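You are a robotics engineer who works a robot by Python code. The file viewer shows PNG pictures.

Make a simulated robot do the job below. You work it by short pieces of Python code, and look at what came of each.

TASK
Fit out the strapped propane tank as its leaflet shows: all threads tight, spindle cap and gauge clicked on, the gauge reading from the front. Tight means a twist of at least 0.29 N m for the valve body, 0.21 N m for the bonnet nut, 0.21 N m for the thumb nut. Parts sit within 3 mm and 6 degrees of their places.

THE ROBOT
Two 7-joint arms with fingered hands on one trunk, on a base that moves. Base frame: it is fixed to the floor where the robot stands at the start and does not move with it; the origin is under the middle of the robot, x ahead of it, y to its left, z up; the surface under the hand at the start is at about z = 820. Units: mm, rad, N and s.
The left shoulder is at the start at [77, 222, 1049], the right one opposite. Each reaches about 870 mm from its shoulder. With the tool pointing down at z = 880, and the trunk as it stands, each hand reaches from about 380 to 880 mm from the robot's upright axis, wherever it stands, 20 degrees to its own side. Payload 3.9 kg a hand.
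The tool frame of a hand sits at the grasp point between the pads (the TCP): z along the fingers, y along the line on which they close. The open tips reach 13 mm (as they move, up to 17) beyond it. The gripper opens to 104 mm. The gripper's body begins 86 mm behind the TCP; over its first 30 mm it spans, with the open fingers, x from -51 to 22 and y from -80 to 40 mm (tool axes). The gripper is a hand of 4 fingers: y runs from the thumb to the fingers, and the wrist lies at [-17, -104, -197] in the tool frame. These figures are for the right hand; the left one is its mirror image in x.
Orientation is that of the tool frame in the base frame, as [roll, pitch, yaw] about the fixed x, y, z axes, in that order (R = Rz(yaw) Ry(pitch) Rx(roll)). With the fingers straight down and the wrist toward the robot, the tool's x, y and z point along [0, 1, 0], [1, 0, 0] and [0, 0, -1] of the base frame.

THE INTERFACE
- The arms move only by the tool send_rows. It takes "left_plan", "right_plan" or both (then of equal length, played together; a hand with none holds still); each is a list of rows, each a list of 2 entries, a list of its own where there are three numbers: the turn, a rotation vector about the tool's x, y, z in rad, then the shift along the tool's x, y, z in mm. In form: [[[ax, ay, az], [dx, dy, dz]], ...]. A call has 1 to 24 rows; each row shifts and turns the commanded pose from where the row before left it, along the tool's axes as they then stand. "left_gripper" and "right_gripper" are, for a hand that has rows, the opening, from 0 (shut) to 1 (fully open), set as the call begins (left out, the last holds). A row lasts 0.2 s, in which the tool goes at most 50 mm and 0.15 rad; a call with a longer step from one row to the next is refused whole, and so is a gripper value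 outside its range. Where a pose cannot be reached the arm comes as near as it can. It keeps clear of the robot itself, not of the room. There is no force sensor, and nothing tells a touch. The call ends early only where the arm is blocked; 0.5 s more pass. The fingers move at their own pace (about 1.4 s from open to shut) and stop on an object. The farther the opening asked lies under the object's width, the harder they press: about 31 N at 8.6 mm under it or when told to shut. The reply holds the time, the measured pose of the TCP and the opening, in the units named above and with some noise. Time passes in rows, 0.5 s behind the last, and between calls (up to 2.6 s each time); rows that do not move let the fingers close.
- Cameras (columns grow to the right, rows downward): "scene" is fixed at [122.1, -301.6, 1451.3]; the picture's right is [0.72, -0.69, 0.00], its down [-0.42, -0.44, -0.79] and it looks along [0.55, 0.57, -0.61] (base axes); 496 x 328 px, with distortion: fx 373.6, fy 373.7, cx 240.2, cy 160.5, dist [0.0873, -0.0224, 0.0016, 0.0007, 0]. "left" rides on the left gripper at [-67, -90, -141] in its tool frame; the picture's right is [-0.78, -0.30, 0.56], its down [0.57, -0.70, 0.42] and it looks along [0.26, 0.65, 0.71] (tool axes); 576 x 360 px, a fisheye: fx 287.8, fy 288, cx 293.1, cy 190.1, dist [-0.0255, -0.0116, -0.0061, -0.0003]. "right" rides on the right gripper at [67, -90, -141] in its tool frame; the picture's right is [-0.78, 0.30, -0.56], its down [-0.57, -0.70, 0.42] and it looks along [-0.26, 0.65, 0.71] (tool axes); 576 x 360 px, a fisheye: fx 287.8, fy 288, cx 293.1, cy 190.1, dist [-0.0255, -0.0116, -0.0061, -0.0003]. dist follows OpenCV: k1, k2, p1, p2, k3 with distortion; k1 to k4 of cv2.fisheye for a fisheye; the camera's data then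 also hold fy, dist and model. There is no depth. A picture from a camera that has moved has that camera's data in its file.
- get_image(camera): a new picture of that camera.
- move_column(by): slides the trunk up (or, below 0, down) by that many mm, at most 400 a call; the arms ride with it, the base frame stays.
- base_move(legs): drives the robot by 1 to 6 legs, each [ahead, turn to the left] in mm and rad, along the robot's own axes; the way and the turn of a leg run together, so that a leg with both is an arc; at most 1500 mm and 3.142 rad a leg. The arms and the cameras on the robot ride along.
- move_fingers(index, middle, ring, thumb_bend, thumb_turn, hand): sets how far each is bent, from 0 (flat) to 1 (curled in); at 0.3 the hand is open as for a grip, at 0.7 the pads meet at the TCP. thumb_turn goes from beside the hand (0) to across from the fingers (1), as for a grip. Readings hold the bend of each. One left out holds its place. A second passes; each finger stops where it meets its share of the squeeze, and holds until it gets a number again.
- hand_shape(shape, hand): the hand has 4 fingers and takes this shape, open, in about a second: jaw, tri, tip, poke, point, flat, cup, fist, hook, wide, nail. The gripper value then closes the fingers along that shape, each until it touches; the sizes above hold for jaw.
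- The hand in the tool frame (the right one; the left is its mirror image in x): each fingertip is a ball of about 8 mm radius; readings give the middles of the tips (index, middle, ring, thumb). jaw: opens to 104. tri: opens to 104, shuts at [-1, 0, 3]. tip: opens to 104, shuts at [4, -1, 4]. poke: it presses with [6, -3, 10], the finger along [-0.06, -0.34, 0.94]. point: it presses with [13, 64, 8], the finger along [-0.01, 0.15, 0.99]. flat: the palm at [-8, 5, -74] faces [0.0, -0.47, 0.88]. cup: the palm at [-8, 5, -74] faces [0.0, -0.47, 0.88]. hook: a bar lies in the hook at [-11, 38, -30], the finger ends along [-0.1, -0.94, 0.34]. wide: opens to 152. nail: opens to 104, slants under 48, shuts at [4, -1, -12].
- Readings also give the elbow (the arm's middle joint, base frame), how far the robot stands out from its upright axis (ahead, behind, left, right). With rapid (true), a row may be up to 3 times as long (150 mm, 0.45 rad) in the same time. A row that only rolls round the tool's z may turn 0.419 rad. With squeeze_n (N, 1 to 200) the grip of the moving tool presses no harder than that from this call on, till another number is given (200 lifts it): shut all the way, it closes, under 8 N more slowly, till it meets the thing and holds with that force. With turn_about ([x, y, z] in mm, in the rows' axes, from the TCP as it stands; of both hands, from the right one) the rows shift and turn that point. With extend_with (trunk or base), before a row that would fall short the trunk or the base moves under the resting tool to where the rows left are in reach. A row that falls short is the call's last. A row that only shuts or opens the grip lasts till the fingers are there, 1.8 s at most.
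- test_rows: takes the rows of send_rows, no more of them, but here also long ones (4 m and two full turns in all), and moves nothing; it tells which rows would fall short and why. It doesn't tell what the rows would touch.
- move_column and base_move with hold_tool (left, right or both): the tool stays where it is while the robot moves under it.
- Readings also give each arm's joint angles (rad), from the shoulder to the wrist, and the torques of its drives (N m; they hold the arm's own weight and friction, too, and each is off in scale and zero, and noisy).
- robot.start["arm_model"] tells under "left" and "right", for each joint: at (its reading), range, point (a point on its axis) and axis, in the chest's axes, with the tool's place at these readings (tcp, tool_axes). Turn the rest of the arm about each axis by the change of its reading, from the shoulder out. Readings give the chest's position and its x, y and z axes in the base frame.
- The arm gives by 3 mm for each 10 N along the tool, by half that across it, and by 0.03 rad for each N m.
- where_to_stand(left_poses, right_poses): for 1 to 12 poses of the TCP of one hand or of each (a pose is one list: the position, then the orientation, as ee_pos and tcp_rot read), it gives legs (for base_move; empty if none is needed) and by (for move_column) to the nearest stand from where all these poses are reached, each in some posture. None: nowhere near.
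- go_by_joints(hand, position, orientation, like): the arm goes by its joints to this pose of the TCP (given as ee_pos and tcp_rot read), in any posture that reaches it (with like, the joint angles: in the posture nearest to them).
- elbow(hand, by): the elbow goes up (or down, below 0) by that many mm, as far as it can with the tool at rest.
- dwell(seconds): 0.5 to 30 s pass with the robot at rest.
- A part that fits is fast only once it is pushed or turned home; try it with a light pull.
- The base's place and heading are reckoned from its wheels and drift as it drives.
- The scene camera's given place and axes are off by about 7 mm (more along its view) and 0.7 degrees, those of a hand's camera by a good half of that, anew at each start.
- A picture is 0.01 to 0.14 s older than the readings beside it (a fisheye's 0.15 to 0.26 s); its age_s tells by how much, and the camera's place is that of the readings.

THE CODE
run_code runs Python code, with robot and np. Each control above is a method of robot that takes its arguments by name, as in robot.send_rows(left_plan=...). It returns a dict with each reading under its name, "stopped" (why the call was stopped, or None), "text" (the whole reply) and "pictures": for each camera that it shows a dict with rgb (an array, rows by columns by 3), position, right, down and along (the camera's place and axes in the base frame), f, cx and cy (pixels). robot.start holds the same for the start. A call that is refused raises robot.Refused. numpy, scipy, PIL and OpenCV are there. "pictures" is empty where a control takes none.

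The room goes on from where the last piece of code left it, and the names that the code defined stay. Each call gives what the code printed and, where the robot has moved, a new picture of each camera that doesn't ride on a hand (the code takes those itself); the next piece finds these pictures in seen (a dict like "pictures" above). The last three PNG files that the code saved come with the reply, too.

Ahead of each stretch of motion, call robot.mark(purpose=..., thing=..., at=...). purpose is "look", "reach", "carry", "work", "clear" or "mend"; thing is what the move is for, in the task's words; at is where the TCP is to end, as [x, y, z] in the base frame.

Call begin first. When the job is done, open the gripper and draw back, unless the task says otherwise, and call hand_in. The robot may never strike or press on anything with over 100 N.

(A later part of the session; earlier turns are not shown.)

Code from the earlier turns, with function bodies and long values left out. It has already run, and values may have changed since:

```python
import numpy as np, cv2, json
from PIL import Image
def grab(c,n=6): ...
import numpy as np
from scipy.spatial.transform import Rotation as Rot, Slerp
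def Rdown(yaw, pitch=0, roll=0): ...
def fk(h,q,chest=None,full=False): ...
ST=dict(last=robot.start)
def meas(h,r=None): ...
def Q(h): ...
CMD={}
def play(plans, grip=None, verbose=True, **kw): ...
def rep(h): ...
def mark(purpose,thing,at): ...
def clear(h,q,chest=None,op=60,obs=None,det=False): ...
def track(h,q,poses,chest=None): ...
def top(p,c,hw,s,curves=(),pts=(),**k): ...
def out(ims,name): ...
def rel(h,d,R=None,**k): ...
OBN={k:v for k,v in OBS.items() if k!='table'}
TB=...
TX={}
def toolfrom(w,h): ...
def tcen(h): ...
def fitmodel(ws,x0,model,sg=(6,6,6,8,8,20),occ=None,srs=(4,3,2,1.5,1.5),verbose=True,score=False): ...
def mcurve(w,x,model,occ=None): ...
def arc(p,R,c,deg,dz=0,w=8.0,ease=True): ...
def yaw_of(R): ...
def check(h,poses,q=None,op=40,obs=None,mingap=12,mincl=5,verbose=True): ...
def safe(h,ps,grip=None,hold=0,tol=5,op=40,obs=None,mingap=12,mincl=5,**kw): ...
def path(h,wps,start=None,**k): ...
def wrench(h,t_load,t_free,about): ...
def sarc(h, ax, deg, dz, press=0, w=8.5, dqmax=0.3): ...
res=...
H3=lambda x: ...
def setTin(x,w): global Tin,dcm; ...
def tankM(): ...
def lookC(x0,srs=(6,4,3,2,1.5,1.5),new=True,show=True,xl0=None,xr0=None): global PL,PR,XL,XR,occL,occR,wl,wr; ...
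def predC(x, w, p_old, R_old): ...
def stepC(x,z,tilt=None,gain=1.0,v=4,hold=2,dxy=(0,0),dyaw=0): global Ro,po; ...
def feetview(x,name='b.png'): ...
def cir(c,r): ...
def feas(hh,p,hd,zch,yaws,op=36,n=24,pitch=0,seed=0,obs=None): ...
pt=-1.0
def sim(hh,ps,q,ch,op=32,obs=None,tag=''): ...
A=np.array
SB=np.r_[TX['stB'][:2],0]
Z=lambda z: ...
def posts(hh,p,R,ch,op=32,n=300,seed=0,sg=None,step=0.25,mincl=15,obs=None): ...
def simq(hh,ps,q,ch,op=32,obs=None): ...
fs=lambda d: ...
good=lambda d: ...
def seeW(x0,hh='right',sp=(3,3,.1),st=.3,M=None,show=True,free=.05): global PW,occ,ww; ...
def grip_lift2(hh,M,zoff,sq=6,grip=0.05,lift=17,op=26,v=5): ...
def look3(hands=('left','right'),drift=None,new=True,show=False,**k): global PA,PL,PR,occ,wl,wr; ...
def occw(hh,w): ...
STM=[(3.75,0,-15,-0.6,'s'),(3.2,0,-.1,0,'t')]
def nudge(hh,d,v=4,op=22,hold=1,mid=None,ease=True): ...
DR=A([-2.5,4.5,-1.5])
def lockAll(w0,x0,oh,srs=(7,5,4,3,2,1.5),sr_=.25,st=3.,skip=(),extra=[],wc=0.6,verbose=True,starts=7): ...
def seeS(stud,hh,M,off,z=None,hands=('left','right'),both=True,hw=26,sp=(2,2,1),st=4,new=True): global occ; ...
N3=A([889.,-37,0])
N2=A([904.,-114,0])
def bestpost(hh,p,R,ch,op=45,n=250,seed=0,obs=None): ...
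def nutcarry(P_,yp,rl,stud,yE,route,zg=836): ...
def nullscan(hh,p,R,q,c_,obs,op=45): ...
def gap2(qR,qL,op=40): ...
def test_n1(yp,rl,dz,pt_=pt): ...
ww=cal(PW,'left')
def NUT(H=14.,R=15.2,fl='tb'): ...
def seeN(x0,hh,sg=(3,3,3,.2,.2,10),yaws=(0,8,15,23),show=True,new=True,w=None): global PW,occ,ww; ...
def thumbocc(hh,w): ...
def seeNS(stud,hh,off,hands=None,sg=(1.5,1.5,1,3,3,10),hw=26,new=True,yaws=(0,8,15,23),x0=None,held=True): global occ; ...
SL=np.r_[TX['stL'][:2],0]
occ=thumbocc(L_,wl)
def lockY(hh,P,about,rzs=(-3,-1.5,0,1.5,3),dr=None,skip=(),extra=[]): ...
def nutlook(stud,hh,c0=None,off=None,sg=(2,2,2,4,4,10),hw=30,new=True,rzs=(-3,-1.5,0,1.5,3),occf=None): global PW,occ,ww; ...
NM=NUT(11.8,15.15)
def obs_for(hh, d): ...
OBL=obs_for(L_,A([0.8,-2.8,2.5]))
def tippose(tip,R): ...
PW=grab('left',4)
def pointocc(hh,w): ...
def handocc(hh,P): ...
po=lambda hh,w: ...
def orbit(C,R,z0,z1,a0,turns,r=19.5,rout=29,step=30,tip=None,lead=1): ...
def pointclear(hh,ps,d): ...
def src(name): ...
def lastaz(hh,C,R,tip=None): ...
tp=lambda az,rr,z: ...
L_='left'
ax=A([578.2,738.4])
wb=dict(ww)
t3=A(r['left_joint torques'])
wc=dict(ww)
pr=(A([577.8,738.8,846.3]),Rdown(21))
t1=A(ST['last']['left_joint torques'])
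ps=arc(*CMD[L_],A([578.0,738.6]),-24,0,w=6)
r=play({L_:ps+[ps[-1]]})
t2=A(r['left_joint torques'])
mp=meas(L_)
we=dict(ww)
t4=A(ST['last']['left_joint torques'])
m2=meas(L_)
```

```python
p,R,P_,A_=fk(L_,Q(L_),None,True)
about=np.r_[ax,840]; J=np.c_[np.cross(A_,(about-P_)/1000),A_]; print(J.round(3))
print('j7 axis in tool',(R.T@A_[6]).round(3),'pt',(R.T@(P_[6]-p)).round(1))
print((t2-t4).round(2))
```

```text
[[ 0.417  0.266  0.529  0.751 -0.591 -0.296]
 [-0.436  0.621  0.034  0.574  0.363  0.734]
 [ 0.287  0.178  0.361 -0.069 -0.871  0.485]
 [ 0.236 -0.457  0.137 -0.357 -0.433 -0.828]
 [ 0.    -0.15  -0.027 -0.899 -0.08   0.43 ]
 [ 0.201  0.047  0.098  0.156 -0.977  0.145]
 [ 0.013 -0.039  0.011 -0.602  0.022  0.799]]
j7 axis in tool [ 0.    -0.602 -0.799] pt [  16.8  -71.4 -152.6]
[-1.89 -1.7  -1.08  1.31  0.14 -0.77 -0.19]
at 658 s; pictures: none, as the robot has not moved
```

```python
pr=(A([577.6,736.8,846.3]),Rdown(40))
r=safe(L_,path(L_,[(pr[0],pr[1],10,.14)]),hold=0,obs=OBL,op=48)
rel(L_,[0,0,0],grip=0.05,squeeze_n=35,verbose=False); print('grip',tcen(L_),ST['last']['left_fingertips']); rep(L_); t1=A(ST['last']['left_joint torques'])
ps=sarc(L_,A([577.6,737.3]),-46,0,0,w=7); n=len(ps); ps=[(p_+A([0.5,2.5,0])*(i+1)/n,R_) for i,(p_,R_) in enumerate(ps)]
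check(L_,ps,op=30,obs=OBL)
r=play({L_:ps}); t2=A(r['left_joint torques']); print(r['left_fingertips']); mp=meas(L_)
print(t1,t2,sep='\n')
xe=nutlook('stL','left',c0=np.r_[SL[:2],844],sg=(1,1,2,1,1,10),rzs=(0,1.5,3,4.5)); we=dict(ww)
```

```text
left t 659.7 pos [578.  738.1 845.8] err [ 0.4  1.3 -0.5] rot err [ 0.2 -0.2  0.4] w 48.4 q [ 0.59  0.49 -1.07  1.3   0.24 -0.78  0.96]
grip (array([-0.1,  0.3]), 19.6, array([3.6, 4.4, 2. ])) [[-7.8, 18.3, 3.6], [10.3, 16.9, 4.4], [29.8, -6.7, -59.7], [0.9, -19.2, 2.0]]
left t 661.2 pos [577.6 738.4 844.8] err [ 0.   1.6 -1.5] rot err [ 0.3 -0.3  0.1] w 19.5 q [ 0.59  0.49 -1.07  1.3   0.24 -0.78  0.96]
OK  e 0.001 lim 0.92(j2) cl 11@7 gap 317 dq 0.27 q4min 1.20 q6min 0.44 [ 0.94  0.63 -1.39  1.2   1.5  -0.48 -0.4 ] {'collar': (12, 23), 'dispenser': (77, 38), 'tank': (43, 20), 'vbody': (75, 23), 'wheel': (69, 23), 'outlet': (61, 21)}
left t 663.5 pos [577.1 743.6 845.4] err [-0.6  4.1 -0.9] rot err [ 0.2 -0.1  1. ] w 17.9 q [ 0.94  0.63 -1.4   1.19  1.48 -0.46 -0.37]
[[-9.1, 19.6, 4.6], [11.7, 12.4, 1.8], [29.5, -4.6, -63.5], [-4.1, -17.8, 2.1]]
[17.21  2.06  4.96  5.6  -0.83  0.39 -0.01]
[20.34  1.23  5.4   4.83 -0.15  0.28 -0.29]
lock inl [336, 343, 231, 159] / 788 tcp [574.2 745.4 842.5] yaw -4.1 (cmd -6.0) cmd-real [ 3.5 -6.   3.8]
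nut [576.02 740.95 843.04  -0.06   0.12  10.92] score 35 in tool [-4.36  2.14 -0.56] to stud [-0.43  0.15  1.44]
at 664 s; pictures: scene, a.png
```

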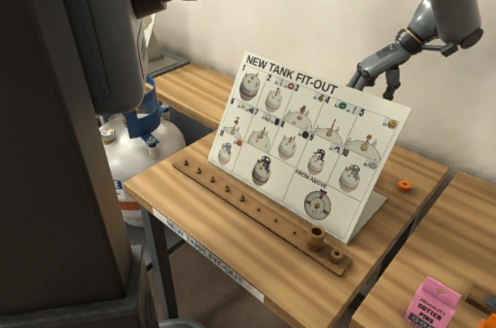

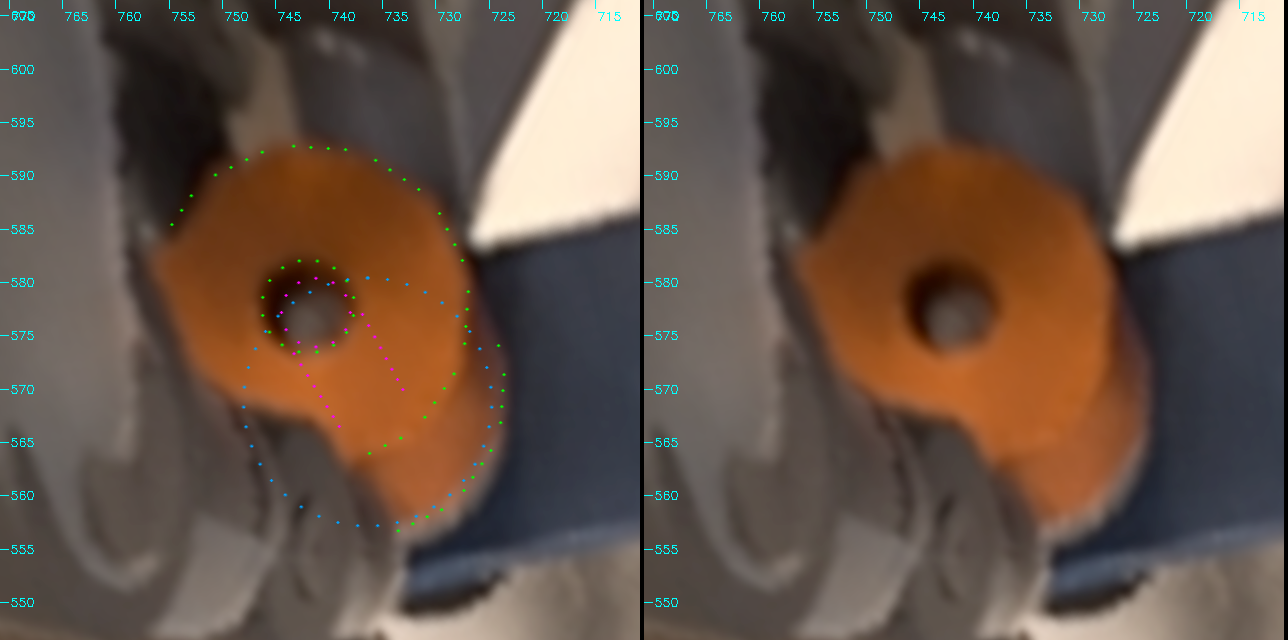

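```python
h='right'
print(res[0] if not isinstance(res[0],dict) else res[0].keys())
print(N3,N2,pt,ST['last']['right_ee_pos'],CMD[h][0],Q(h))
x3,o3=seeN(np.r_[N3[:2]+[-6,-6],834.3],h,sg=(6,6,.3,.2,.2,10)); im1=top(ww,x3[:3],32,8,[mcurve(ww,x3,NM,occ)],tick=5,gain=.8)
x2,o2=seeN(np.r_[N2[:2]+[-4,-4],834.3],h,sg=(6,6,.3,.2,.2,10),new=False); im2=top(ww,x2[:3],32,8,[mcurve(ww,x2,NM,occ)],tick=5,gain=.8)
out([im1,im2],'b.png')
print({k:[np.round(a,1).tolist() if np.ndim(a)<2 else '' for a in v] for k,v in OBN.items()})
```

```text
(array([476.59281399, 787.78798885, 904.84904873]), array([[ 0.12021102,  0.71386967,  0.68988362],
       [ 0.99128065, -0.04854009, -0.12250118],
       [-0.05396286,  0.69859427, -0.71348024]]), array([-0.01439088,  0.3946268 ,  0.37286855,  1.47560384,  1.76535239, -1.19196781, -1.41365691]))
[889. -37.   0.] [ 904. -114.    0.] -1.0 [914.7, 19.9, 999.5] [ 915.   20. 1000.] [ 0.915  1.829 -2.138  1.14  -0.124  1.33   0.417]
nut [886.2  -42.02 834.28   0.01  -0.01  19.23] score 70 in tool [ 63.68 -21.05 166.42] tcp [ 913.8   20.3 1000.3]
nut [ 901.66 -117.09  834.29    0.01    0.01   20.32] score 80 in tool [105.83 -85.04 167.76] tcp [ 913.8   20.3 1000.3]
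Traceback (most recent call last):
  File "code391", line 7, in <module>
    print({k:[np.round(a,1).tolist() if np.ndim(a)<2 else '' for a in v] for k,v in OBN.items()})
              ~~~~~~~~^^^^^
TypeError: unsupported operand type(s) for *: 'NoneType' and 'float'
at 664 s; pictures: b.png
```

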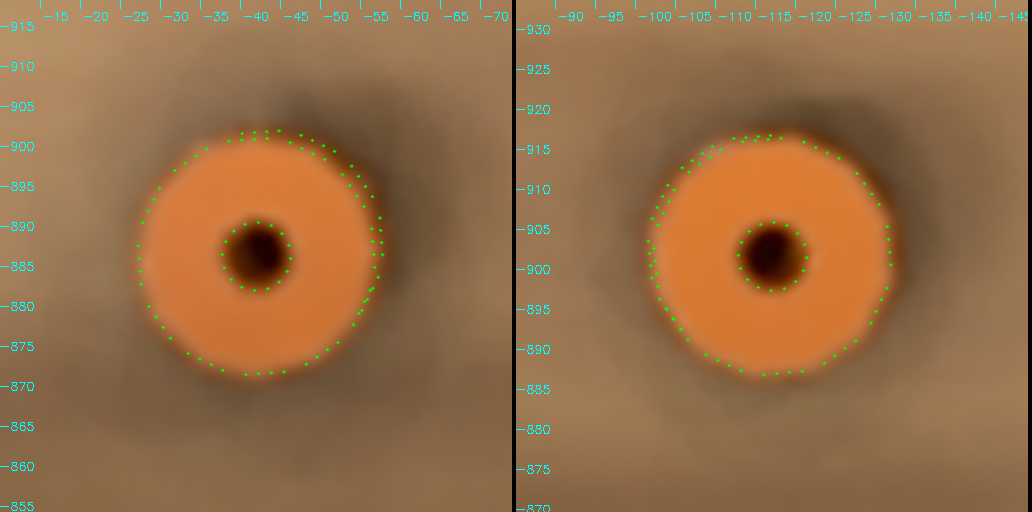

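```python
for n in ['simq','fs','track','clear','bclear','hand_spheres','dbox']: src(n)
print(list(OBN.keys()))
N3=A([886.2,-42.0,0]); N2=A([901.7,-117.1,0])
R3=Rdown(135,pt,0); g3=N3+Z(834)-R3@A([-1,0,0])
psR=path(h,[(g3+[8,4,90],R3,35),(g3+Z(30),R3,20)],rad=1)
check(h,psR,op=44); 
full=psR+path(h,[(g3,R3,10)],start=psR[-1]); 
check(h,full,op=44)
print(clear(h,track(h,Q(h),full)[-1][0],None,44,OBN,True))
```

```text
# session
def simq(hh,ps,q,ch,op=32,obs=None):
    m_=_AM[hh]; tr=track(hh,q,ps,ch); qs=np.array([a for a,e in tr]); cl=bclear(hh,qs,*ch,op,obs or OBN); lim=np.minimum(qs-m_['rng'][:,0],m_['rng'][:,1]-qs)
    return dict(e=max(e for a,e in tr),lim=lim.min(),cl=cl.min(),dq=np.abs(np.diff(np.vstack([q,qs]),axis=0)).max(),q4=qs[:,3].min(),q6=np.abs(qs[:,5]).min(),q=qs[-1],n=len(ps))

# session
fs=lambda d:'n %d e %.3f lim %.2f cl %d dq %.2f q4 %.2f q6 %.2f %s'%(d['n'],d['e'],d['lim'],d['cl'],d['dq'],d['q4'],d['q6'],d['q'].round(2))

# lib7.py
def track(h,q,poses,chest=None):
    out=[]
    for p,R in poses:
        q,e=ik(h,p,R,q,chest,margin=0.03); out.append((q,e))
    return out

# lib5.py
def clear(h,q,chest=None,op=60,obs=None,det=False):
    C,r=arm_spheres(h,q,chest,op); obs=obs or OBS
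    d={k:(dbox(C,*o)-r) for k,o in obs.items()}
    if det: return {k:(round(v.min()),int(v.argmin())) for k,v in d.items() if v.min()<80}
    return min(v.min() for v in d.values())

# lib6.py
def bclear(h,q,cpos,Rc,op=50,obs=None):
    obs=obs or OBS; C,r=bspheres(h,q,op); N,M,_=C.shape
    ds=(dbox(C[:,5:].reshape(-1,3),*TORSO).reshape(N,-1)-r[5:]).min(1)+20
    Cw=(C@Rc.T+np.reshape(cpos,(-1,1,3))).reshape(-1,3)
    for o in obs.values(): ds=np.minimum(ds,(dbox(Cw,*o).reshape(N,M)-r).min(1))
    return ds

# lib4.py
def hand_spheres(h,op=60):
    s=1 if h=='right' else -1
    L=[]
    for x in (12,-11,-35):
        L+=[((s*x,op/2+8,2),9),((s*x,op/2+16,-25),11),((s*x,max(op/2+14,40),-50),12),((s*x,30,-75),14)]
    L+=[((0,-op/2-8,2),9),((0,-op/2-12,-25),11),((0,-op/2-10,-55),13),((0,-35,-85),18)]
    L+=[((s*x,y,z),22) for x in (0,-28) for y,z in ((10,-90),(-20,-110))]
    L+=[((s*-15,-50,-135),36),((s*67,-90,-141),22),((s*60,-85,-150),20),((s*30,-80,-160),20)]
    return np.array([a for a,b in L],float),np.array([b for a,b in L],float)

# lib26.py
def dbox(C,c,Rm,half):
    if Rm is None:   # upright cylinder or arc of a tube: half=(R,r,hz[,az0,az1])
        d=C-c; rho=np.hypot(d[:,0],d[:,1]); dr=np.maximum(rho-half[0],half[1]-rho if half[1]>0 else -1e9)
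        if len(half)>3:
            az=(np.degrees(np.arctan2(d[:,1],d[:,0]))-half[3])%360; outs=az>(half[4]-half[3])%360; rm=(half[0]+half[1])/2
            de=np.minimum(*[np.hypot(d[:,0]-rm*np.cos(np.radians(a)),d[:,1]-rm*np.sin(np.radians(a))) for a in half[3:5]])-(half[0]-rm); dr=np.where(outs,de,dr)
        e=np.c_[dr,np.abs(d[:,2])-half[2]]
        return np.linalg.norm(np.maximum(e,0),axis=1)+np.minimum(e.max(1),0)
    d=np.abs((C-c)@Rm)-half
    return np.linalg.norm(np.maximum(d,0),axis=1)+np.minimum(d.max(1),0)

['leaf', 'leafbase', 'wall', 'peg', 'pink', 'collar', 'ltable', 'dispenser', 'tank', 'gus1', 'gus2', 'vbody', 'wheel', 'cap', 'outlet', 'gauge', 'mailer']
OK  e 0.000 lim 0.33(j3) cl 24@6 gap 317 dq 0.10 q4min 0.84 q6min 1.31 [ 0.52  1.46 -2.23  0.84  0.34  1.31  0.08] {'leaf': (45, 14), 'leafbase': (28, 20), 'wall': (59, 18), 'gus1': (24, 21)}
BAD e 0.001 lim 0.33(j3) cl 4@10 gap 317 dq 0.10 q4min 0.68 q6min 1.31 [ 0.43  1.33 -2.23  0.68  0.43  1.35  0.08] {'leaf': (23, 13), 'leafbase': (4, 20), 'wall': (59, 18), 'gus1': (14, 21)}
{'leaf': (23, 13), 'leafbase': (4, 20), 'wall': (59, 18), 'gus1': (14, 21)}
at 664 s; pictures: none, as the robot has not moved
```

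```python
pL,RL=CMD[L_]
psL=path(L_,[(pL+A([-1,2,32]),RL,12),(A([520,770,905.]),Rot.from_rotvec(Rot.from_matrix(res[0][1]@RL.T).as_rotvec()*.5).as_matrix()@RL,25),(res[0][0],res[0][1],25)],rad=1)
ok,qe=check(L_,psL,op=48,obs=OBL); print(len(psL),len(psR))
assert ok
mp=meas(L_); mark('clear','thumb nut',psL[-1][0])
rel(L_,[0,0,0],grip=0.46,verbose=False); t4=A(ST['last']['left_joint torques']); print(t2,t4,wrench(L_,t2,t4,np.r_[ax,840]),sep='\n')
xf=nutlook('stL','left',c0=np.r_[SL[:2],844],sg=(1,1,2,1,1,10),rzs=(-1.5,0,1.5,3))
mark('reach','thumb nut',g3)
r=play({L_:psL+[psL[-1]],h:psR+[psR[-1]]},{h:0.42})
x3,o3=seeN(np.r_[N3[:2],834.3],h,sg=(6,6,.3,.2,.2,10))
Image.fromarray(cv2.resize(PW['rgb'],None,fx=2,fy=2,interpolation=cv2.INTER_CUBIC)).save('c.png')
```

```text
OK  e 0.001 lim 0.46(j5) cl 12@0 gap 317 dq 0.32 q4min 1.07 q6min 0.41 [ 0.37  0.69 -0.42  1.07  2.41 -0.94 -1.76] {'collar': (12, 23), 'dispenser': (78, 38), 'tank': (49, 20), 'vbody': (76, 23), 'wheel': (70, 23), 'outlet': (63, 21)}
10 7
[20.34  1.23  5.4   4.83 -0.15  0.28 -0.29]
[20.03  4.42  5.88  1.91 -0.53  0.86  0.02]
(array([-1.04, -4.97,  3.07, -0.02,  0.17, -0.68]), array([2.23, 1.45, 2.03, 0.4 , 0.33, 0.27]))
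lock inl [254, 364, 373, 178] / 804 tcp [576.4 742.6 843.3] yaw -5.8 (cmd -6.0) cmd-real [ 1.4 -3.2  3. ]
nut [576.83 740.83 845.12   0.02   0.17   5.27] score 52 in tool [-1.76  0.65 -1.85] to stud [0.38 0.03 3.52]
left t 667.6 pos [475.2 788.9 905. ] err [-1.4  1.1  0.2] rot err [ 0.4 -0.3  0.3] w 47.7 q [ 0.37  0.68 -0.41  1.07  2.4  -0.94 -1.77]
right t 667.6 pos [886.  -45.  864.9] err [ 0.5 -2.3  0.9] rot err [-0.  -0.2 -0.1] w 42.0 q [ 0.5   1.47 -2.18  0.85  0.3   1.3   0.09]
nut [886.92 -41.1  834.28  -0.     0.01   3.63] score 41 in tool [-2.93  1.76 29.98] tcp [885.6 -44.  864.3]
at 668 s; pictures: scene, a.png, b.png, c.png
```

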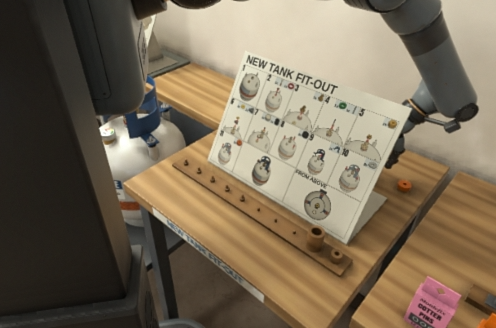

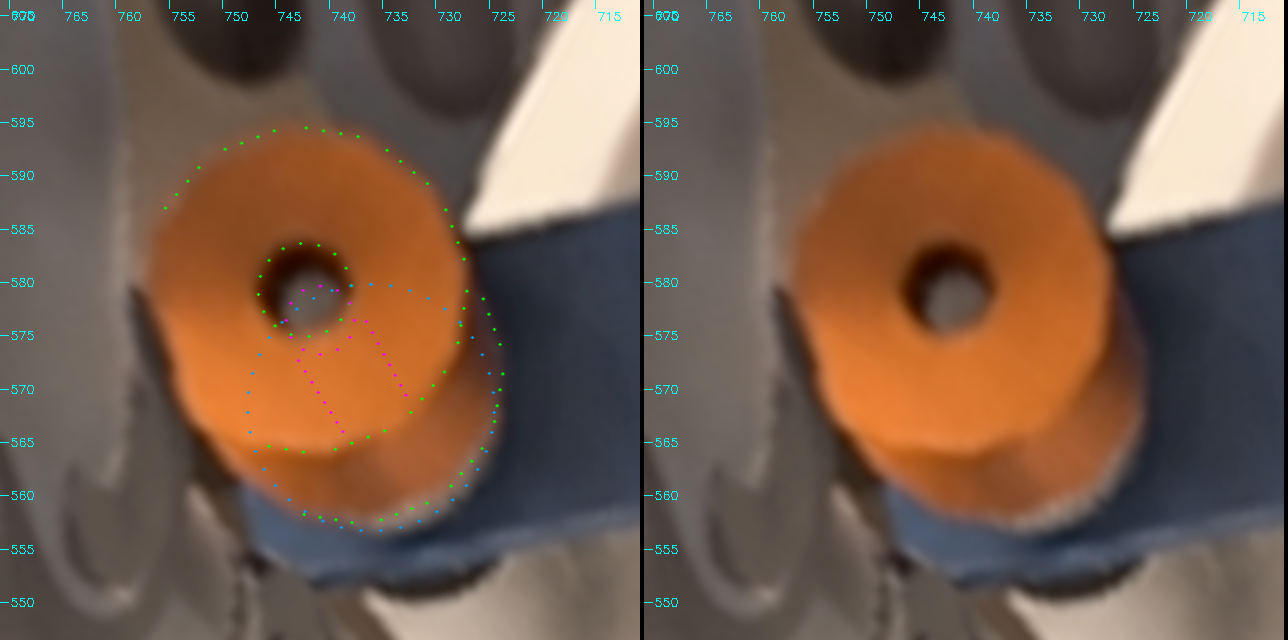

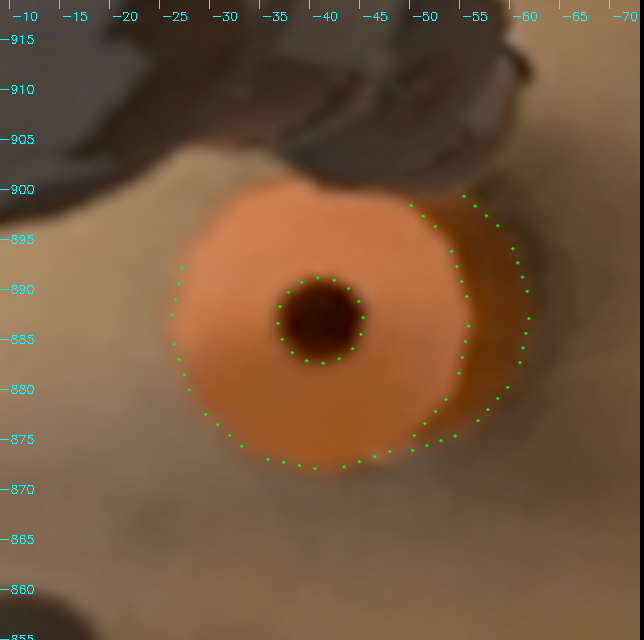

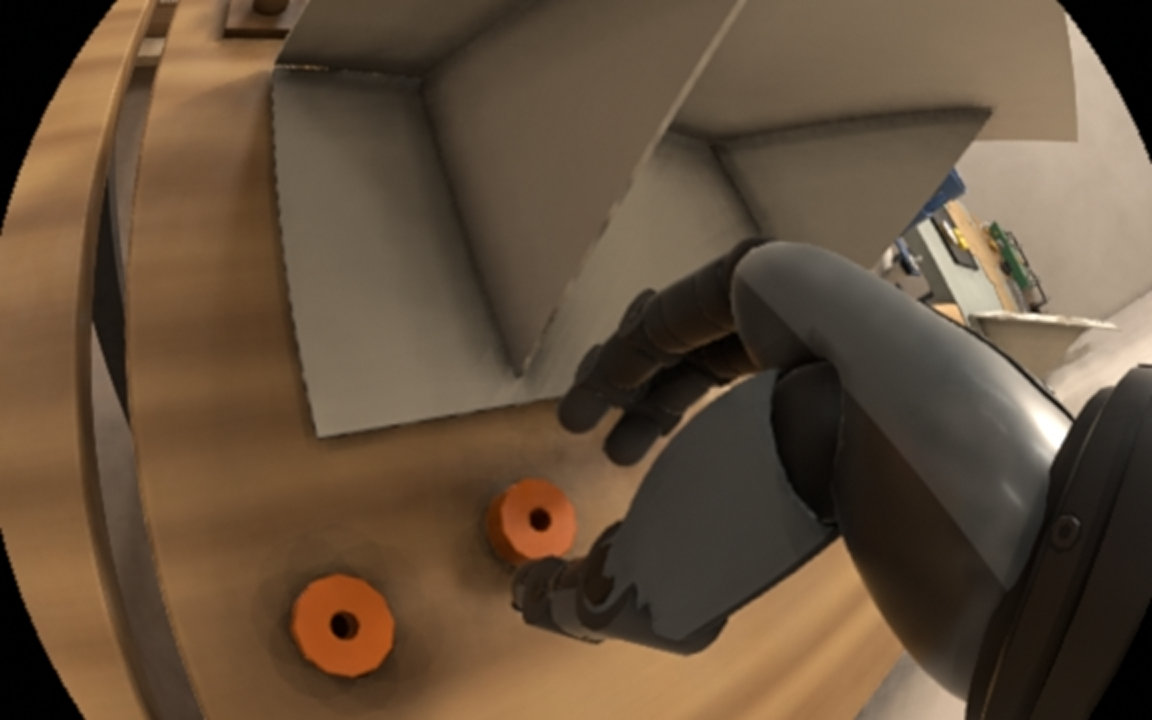

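```python
w_a=dict(ww); x3a=x3.copy()
R=CMD[h][1]; d=R@(o3-A([-0.8,0.2,-0.4])); pg=CMD[h][0]+d; print(d.round(1),pg.round(1))
ps=path(h,[(CMD[h][0]+np.r_[d[:2],d[2]*.55],None,10),(pg,None,6)],rad=.5)
mark('reach','thumb nut',pg)
r=safe(h,ps,hold=1,mincl=0,op=44)
x3,o3=seeN(np.r_[x3a[:2],834.3],h,sg=(3,3,.3,.2,.2,10)); w_b=dict(ww)
print(tcen(h))
```

```text
[  0.8   2.2 -30.4] [886.3 -40.5 833.6]
right t 668.8 pos [885.9 -41.7 833. ] err [-0.4 -1.2 -0.6] rot err [ 0.1 -0.1 -0. ] w 42.0 q [ 0.42  1.34 -2.17  0.69  0.38  1.34  0.09]
nut [886.12 -43.14 834.24  -0.01   0.03   0.41] score 47 in tool [ 0.22 -2.06 -1.  ] tcp [884.8 -41.5 833.2]
(array([-0.9,  0.7]), 31.1, array([3.9, 4.8, 2.9]))
at 669 s; pictures: scene, b.png
```

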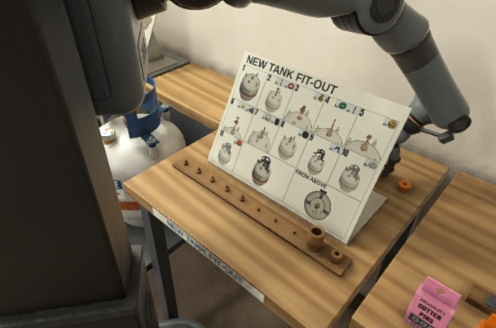

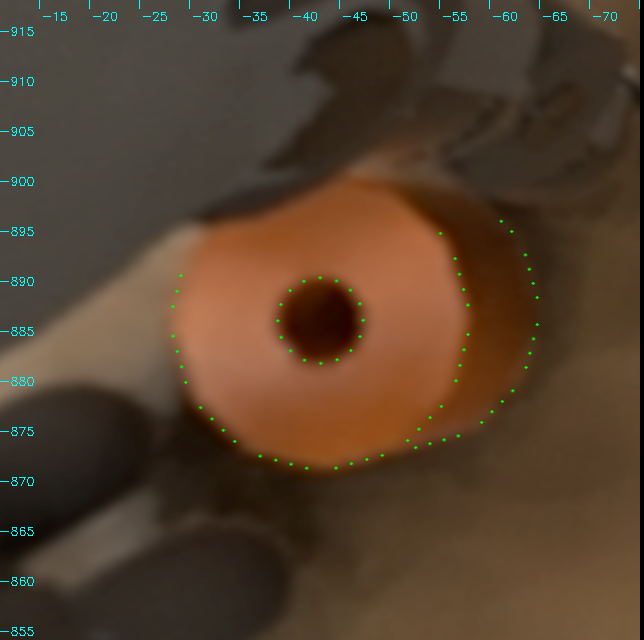

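```python
rel(h,[0,0,0],grip=0.05,squeeze_n=8,verbose=False); rep(h); print(tcen(h),ST['last']['right_fingertips'])
x3,o3=seeN(np.r_[x3[:2],834.3],h,sg=(3,3,.3,.2,.2,10)); im1=top(ww,x3[:3],28,10,[mcurve(ww,x3,NM,occ)],tick=5,gain=.8)
ps=nutcarry(CMD[h][0]*[1,1,0],135,0,'stB',92,'behind',zg=CMD[h][0][2])
print(len(ps)); check(h,ps[2:],op=30)
for i,(p_,R_) in enumerate(ps): print(i,p_.round(0),round(yaw_of(R_)))
```

```text
right t 670.1 pos [885.8 -41.9 833.3] err [-0.5 -1.4 -0.3] rot err [-0.  -0.2 -0.1] w 22.2 q [ 0.42  1.35 -2.17  0.69  0.38  1.34  0.09]
(array([-0.7,  0.4]), 20.3, array([3.7, 3.9, 2.8])) [[7.5, 18.9, 3.7], [-10.4, 18.2, 3.9], [-29.4, -7.2, -59.4], [-0.6, -19.9, 2.8]]
nut [883.78 -39.71 834.35  -0.    -0.    28.81] score 34 in tool [-0.74  2.04 -0.95] tcp [884.7 -41.7 833.4]
24
OK  e 0.001 lim 0.39(j3) cl 19@21 gap 228 dq 0.14 q4min 0.83 q6min 0.07 [ 1.18  0.67 -2.05  1.07 -0.23  0.09  1.97] {'leaf': (33, 12), 'collar': (20, 23), 'tank': (41, 24), 'wheel': (75, 41)}
0 [886. -40. 839.] 135
1 [887. -40. 849.] 135
2 [889. -40. 870.] 135
3 [896. -38. 902.] 135
4 [904. -27. 941.] 134
5 [913.  -6. 979.] 133
6 [ 920.   23. 1009.] 131
7 [ 924.   58. 1026.] 130
8 [ 925.  101. 1030.] 128
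9 [ 925.  145. 1030.] 126
10 [ 925.  190. 1030.] 124
11 [ 921.  235. 1028.] 122
12 [ 915.  278. 1024.] 120
13 [ 906.  322. 1019.] 117
14 [ 896.  365. 1013.] 115
15 [ 882.  406. 1003.] 113
16 [865. 443. 990.] 109
17 [843. 479. 973.] 105
18 [822. 515. 956.] 102
19 [800. 549. 938.] 98
20 [775. 580. 919.] 95
21 [751. 603. 894.] 93
22 [731. 619. 864.] 92
23 [731. 620. 842.] 92
at 670 s; pictures: scene, b.png
```

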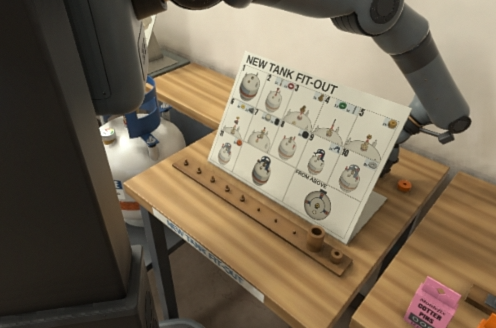

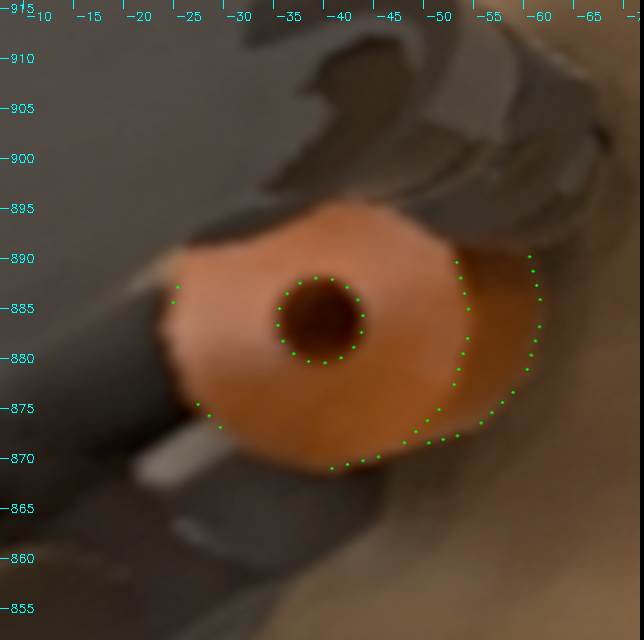

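```python
w_c=dict(ww); occ_c=occ
def fitfree(w,x0,oc=None,sgz=6,M=None):
    rs=[fitmodel([w],np.r_[x0[:3],0,0,y],M or NM,sg=(6,6,sgz,.2,.2,10),occ=oc,score=True,verbose=False) for y in (0,8,15,23)]; return max(rs,key=lambda a:a[1])
for nm,w in (('a',w_a),('b',w_b),('c',w_c)):
    t,R_=toolfrom(w,h)
    xx,s=fitfree(w,np.r_[N2[:2],834.3],sgz=.2); xy,s2=fitfree(w,xx,sgz=20); print(nm,'n2 fixed z',xx[:3].round(2),int(s),'free',xy[:3].round(2),xy[5].round(),int(s2),'cam',w['position'].round(1))
for nm,w,x0 in (('a',w_a,x3a),('b',w_b,A([886.1,-43.1,834.3])),('c',w_c,x3)):
    t,R_=toolfrom(w,h); oc=occ_c if nm=='c' else occw(h,w)
    xy,s2=fitfree(w,x0,oc,sgz=20); print(nm,'n3 free',xy[:3].round(2),int(s2),'in tool',(R_.T@(xy[:3]-t)).round(2))
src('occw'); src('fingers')
```

```text
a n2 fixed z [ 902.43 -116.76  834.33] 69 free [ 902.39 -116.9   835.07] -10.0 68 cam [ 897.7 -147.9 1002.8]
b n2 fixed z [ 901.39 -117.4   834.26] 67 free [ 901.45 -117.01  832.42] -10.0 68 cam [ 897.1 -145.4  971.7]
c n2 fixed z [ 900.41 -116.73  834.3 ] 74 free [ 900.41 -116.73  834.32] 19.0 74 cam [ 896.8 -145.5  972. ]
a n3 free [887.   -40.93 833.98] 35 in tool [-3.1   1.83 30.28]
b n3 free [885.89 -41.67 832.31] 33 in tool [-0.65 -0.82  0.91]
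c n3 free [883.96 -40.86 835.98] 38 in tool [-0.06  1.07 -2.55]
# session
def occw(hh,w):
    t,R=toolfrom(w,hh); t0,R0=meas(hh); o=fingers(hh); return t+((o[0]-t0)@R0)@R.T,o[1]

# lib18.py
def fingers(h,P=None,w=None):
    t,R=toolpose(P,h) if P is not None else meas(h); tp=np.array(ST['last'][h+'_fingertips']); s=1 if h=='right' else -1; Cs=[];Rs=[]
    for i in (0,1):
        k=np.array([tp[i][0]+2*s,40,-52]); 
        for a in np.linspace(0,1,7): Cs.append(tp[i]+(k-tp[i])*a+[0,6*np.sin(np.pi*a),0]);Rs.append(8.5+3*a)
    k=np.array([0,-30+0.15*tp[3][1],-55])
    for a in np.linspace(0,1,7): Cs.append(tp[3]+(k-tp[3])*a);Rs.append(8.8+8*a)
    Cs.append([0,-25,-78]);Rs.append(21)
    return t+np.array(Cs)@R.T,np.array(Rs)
at 670 s; pictures: none, as the robot has not moved
```

```python
offN=A([-0.75,2.0,-0.95])
P_=CMD[h][0]*[1,1,0]; zg=CMD[h][0][2]; yE=96; R_=lambda f:Rdown(135+(yE-135)*f,pt,0)
pe=SB-DR*[1,1,0]+Z(885)-R_(1)@(offN*[1,1,0])
wps=[(P_+Z(zg+25),None,10),(P_+[15,0,930],R_(0)),(A([925,30,1030.]),R_(.1)),(A([925,230,1030.]),R_(.3)),(A([890,400,1010.]),R_(.5)),(A([790,570,935.]),R_(.9),38),(pe+[4,-2,12],R_(1),25),(pe,R_(1),10)]
ps=path(h,wps,v=45,rad=1.2); print(len(ps)); ok,qe=check(h,ps[1:],op=30); assert ok
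mark('carry','thumb nut',pe)
r=play({h:ps+[ps[-1]]*1}); print(tcen(h))
x=nutlook('stB','right',off=offN,sg=(1.5,1.5,.3,2,2,10),hw=40)
Image.fromarray(cv2.resize(PW['rgb'],None,fx=2,fy=2,interpolation=cv2.INTER_CUBIC)).save('c.png')
```

```text
27
OK  e 0.000 lim 0.39(j3) cl 18@0 gap 231 dq 0.13 q4min 0.75 q6min 0.13 [ 1.28  0.77 -2.08  1.21 -0.26  0.13  1.97] {'leaf': (36, 13), 'leafbase': (18, 20), 'wall': (58, 18), 'gus1': (25, 21)}
right t 676.8 pos [731.8 611.2 884.6] err [-0.7 -1.8 -0.4] rot err [-0.1 -0.4 -0.1] w 23.0 q [ 1.29  0.78 -2.09  1.22 -0.3   0.12  2.  ]
(array([-0.7,  0.4]), 20.2, array([3.7, 3.9, 2.3]))
lock inl [268, 461, 405, 396, 398] / 956 tcp [729.  617.7 883.9] yaw 96.5 (cmd 96.0) cmd-real [ 3.5 -4.6  1.2]
nut [730.09 619.91 884.8   -0.68   0.65  24.96] score 57 in tool [-1.34  2.07 -0.98] to stud [-0.46  0.31 42.8 ]
at 677 s; pictures: scene, a.png, c.png
```

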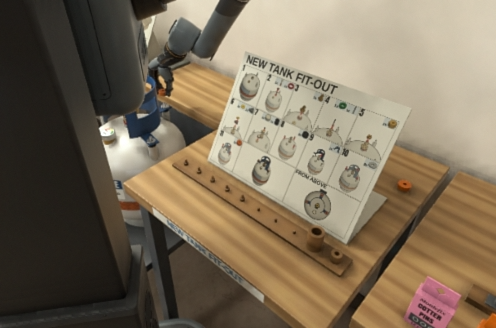

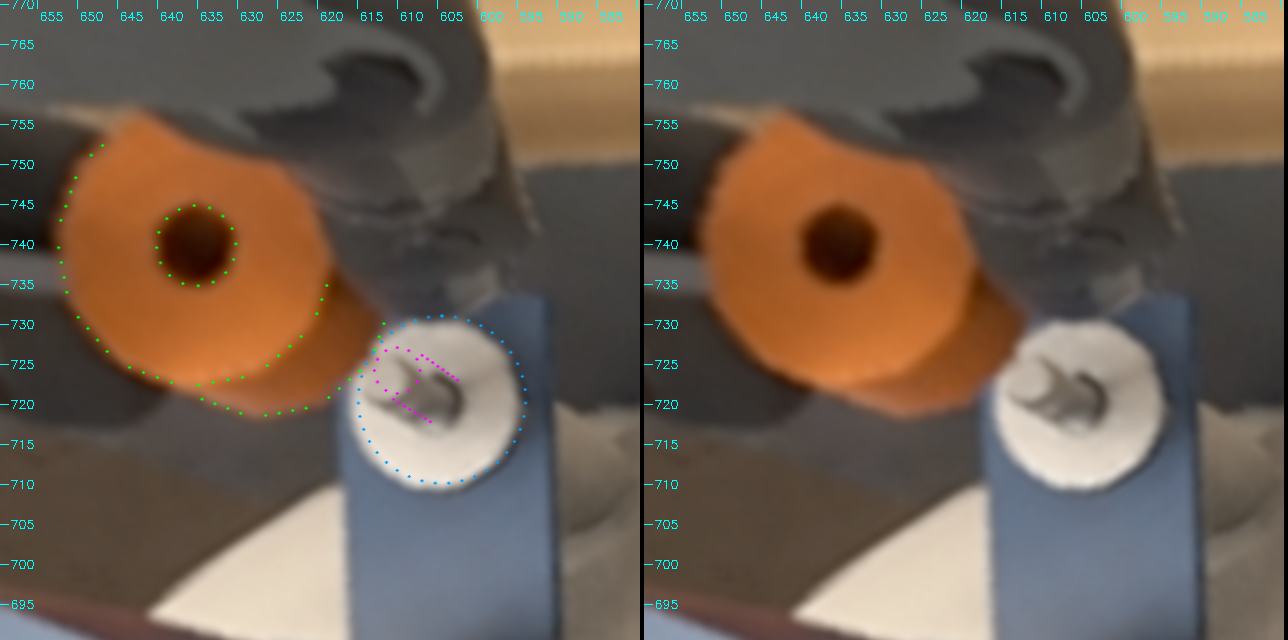

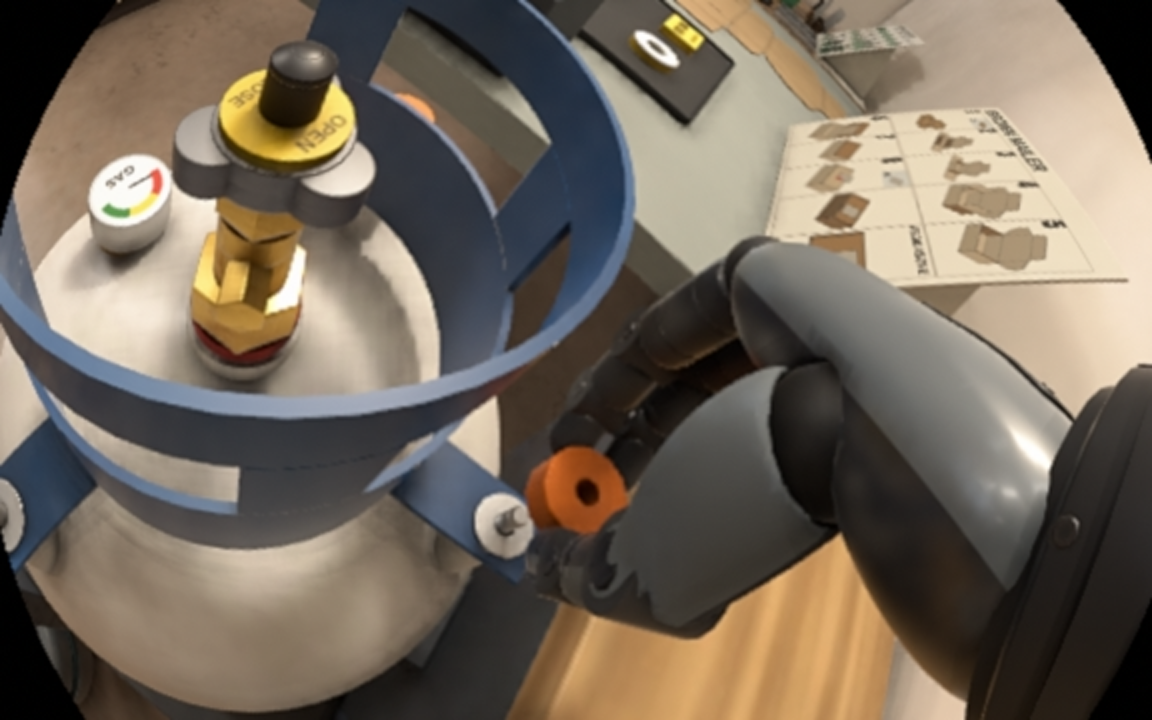

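```python
print(STM,TB,TX); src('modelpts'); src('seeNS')
wB0=dict(ww); wB0['rgb']=grab(h,10)['rgb']; xB0=x.copy()
out([top(wB0,np.r_[SB[:2],842],16,20,[cir(TX['stB'],3.5)],tick=2,gain=1.3),top(wB0,np.r_[SB[:2],828.4],16,20,[cir(np.r_[SB[:2],828.4],12.6),cir(np.r_[SB[:2],828.4],3.5)],tick=2,gain=1.3)],'a.png')
```

```text
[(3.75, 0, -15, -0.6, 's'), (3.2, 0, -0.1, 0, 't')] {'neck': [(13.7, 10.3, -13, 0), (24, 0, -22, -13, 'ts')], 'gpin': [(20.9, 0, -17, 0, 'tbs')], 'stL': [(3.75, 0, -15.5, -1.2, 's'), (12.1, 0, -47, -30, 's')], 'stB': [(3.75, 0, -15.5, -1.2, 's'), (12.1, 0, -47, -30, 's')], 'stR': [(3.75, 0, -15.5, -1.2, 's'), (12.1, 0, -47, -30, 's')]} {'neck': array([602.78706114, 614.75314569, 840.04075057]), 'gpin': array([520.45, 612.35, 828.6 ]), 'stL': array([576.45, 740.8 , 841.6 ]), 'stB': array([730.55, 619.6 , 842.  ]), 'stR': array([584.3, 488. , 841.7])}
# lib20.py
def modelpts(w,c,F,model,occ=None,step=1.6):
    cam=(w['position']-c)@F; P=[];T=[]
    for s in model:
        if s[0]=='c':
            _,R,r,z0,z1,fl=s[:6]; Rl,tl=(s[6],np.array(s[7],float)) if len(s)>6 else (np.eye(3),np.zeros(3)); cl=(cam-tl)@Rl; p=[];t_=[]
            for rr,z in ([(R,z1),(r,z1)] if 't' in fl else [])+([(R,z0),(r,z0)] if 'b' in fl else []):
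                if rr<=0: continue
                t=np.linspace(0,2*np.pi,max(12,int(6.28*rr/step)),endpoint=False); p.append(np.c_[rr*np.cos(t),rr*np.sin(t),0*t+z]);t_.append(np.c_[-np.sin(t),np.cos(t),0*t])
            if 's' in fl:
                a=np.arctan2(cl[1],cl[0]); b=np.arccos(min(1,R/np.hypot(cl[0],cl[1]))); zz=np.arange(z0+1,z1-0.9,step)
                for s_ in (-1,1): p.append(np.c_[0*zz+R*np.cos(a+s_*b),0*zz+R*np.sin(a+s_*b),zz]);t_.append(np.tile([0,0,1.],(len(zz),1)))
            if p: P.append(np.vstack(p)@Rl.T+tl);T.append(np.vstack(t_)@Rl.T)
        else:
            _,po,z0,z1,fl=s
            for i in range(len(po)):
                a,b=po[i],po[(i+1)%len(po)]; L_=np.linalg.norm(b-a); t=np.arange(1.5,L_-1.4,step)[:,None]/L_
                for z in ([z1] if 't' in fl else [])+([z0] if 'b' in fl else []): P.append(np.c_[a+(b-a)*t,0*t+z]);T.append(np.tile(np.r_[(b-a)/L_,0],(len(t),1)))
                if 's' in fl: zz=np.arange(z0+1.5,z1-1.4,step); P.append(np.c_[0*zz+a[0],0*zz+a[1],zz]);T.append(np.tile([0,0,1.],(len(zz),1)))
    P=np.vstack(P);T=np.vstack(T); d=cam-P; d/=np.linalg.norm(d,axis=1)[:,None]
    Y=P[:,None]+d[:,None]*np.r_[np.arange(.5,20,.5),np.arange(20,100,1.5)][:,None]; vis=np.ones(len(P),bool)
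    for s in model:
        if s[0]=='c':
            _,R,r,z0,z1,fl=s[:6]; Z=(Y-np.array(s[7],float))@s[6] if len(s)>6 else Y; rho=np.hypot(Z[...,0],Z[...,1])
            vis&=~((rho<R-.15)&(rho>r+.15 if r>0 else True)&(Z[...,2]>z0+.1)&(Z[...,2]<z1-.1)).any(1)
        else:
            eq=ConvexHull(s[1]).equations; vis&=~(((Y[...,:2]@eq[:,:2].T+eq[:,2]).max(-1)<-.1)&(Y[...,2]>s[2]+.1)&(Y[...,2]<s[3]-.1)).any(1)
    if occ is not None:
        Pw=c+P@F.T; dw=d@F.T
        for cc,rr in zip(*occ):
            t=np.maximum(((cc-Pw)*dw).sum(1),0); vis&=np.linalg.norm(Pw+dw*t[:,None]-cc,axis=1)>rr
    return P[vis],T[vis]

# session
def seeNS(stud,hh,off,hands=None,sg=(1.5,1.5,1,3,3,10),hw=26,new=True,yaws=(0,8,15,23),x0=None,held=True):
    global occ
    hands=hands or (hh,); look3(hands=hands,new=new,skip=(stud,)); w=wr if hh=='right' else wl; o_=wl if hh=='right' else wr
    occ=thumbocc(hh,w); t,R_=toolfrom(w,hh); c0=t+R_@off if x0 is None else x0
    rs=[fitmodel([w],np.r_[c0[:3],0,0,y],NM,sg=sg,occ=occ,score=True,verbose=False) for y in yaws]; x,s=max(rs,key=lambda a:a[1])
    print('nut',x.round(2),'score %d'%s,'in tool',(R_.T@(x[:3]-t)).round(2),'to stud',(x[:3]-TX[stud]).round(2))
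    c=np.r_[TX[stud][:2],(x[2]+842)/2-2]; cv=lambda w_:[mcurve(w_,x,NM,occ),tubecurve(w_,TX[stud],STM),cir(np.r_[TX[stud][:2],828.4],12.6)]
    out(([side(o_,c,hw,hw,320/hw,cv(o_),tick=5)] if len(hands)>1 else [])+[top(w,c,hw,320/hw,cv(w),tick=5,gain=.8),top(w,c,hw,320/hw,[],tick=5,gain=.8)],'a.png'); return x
at 677 s; pictures: a.png
```

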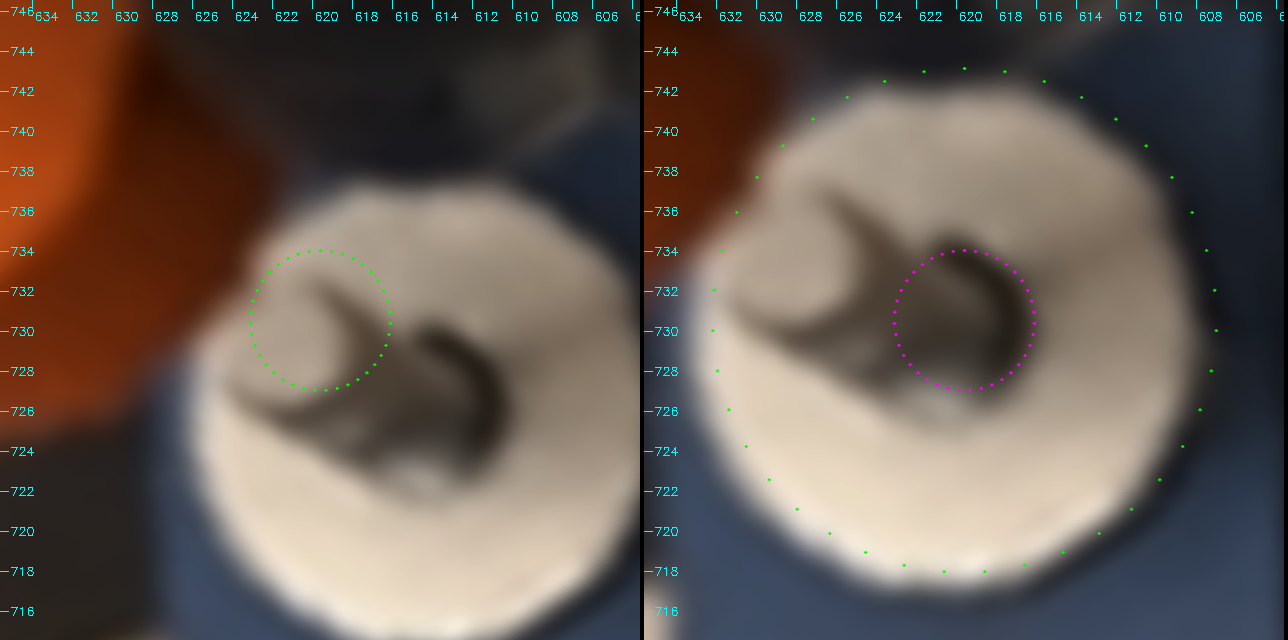

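```python
WM=[('c',12.5,0,-.1,0,'t')]; SM=[('c',3.7,0,-12,-.6,'s'),('c',3.0,0,-.1,0,'t')]
def nutocc(x,oc):
    a=np.radians(np.arange(0,360,30)); Cs=[x[:3]+[10.5*np.cos(t),10.5*np.sin(t),-z] for t in a for z in (3,7,10)]+[x[:3]-Z(7)]
    return np.vstack([oc[0],Cs]),np.r_[oc[1],np.full(len(Cs)-1,5.8),12]
def anchors(w,stud,x,s0=None,w0=None,fs_=True):
    oc=nutocc(x,thumbocc(h,w)); s0=TX[stud] if s0 is None else s0
    W=fitmodel([w],np.r_[(s0 if w0 is None else w0)[:2],828.4,0,0,0],WM,sg=(4,4,.01,.01,.01,.01),occ=oc)
    S=fitmodel([w],np.r_[W[:2],842,0,0,0],SM,sg=(2,2,.01,.01,.01,.01),occ=oc,srs=(2,1.5,1.5)) if fs_ else None
    return W,S,oc
for rzs in ((-2.2,-1.5,-.8),):
    w1,Pa=lockY(h,dict(PW,rgb=wB0['rgb']),TX['stB'],rzs=rzs)
for w in (wB0,w1):
    t,R_=toolfrom(w,h); xn=fitfree(w,t+R_@offN,thumbocc(h,w),sgz=.2)[0]
    W0,S0,oc=anchors(w,'stB',xn); print('nut',xn[:3].round(2),'nut-stud',(xn-S0)[:3].round(2),'washer-stud',(W0-S0)[:2].round(2))
    Wf=fitmodel([w],W0,WM,sg=(4,4,10,.01,.01,.01),occ=oc)
out([top(w,np.r_[SB[:2],842],16,20,[mcurve(w,S0,SM,oc),mcurve(w,W0,WM,oc)],tick=2,gain=1.3)],'a.png')
```

```text
lock inl [466, 411, 407] / 974 tcp [729.1 617.5 884. ] yaw 96.5 (cmd 96.0) cmd-real [ 3.5 -4.4  1. ]
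fit c [729.9  620.71 828.4 ] tilt [-0. -0.] yaw -0.0 [(38, 38)]
fit c [729.25 621.5  842.  ] tilt [ 0. -0.] yaw 0.0 [(19, 22)]
nut [730.13 619.91 884.77] nut-stud [ 0.88 -1.58 42.77] washer-stud [ 0.65 -0.78]
fit c [729.58 620.15 829.64] tilt [-0.  0.] yaw -0.0 [(37, 37)]
fit c [730.09 620.56 828.4 ] tilt [-0. -0.] yaw 0.0 [(38, 38)]
fit c [729.47 621.35 842.  ] tilt [ 0. -0.] yaw 0.0 [(19, 22)]
nut [730.19 619.7  884.94] nut-stud [ 0.72 -1.64 42.94] washer-stud [ 0.62 -0.79]
fit c [729.74 619.94 829.75] tilt [-0.  0.] yaw 0.0 [(37, 37)]
at 677 s; pictures: a.png
```

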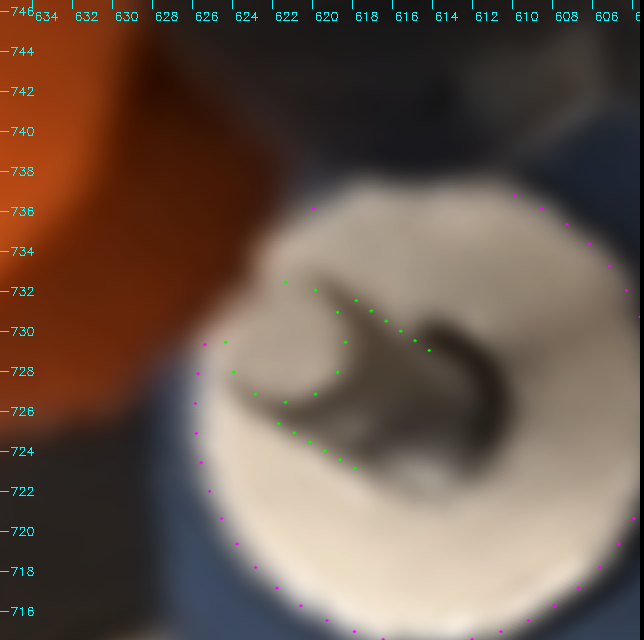

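```python
dWS=(W0-S0)[:2].copy()
def nutover(stud,dWS,w0,offN,rzs=(-3,-2.2,-1.5,-.8,0),hw=28,sgz=.2,n=5):
    global PW,ww
    PW=grab(h,n); ww,Pa=lockY(h,PW,TX[stud],skip=(stud,),rzs=rzs); t,R_=toolfrom(ww,h)
    oc=thumbocc(h,ww); rs=[fitmodel([ww],np.r_[t+R_@offN,0,0,y],NM,sg=(2,2,sgz,1,1,10),occ=oc,score=True,verbose=False) for y in (0,8,15,23)]; xn=max(rs,key=lambda a:a[1])[0]
    W,_,oc2=anchors(ww,stud,xn,w0=w0,fs_=False); S=np.r_[W[:2]-dWS,842]
    print('nut',xn.round(2),'in tool',(R_.T@(xn[:3]-t)).round(2),'stud',S.round(2),'nut-stud',(xn[:3]-S).round(2),tcen(h))
    c=np.r_[S[:2],842]; out([top(ww,c,hw,320/hw,[mcurve(ww,xn,NM,oc),mcurve(ww,W,WM,oc2),cir(S,3.5),cir(xn[:3]-Z(14.3),4.27)],tick=5,gain=.9),top(ww,c,hw,320/hw,[],tick=5,gain=.9)],'a.png')
    return xn,S,W
offN=R_.T@(xn[:3]-t); print(offN)
nudge(h,[-.6,1.1,-25.4],v=8,op=24,hold=1)
xn,S,W=nutover('stB',dWS,W0,offN)
```

```text
[-1.38912204  2.0502401  -0.9401016 ]
right t 678.4 pos [732.2 615.  858.4] err [ 0.3  0.9 -1.2] rot err [-0.  -0.3 -0.1] w 23.0 q [ 1.21  0.72 -2.04  1.13 -0.28  0.13  1.95]
lock inl [196, 247, 388, 395, 298] / 808 tcp [728.2 618.9 858.2] yaw 96.6 (cmd 96.0) cmd-real [ 3.7 -4.8  1.4]
fit c [729.78 621.08 828.4 ] tilt [-0.  0.] yaw -0.0 [(17, 18)]
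nut [729.41 621.22 859.09  -0.24   0.28  23.14] in tool [-1.44  2.11 -0.94] stud [729.16 621.87 842.  ] nut-stud [ 0.25 -0.65 17.09] (array([-0.7,  0.4]), 20.2, array([3.7, 3.9, 2.3]))
at 678 s; pictures: scene, a.png
```

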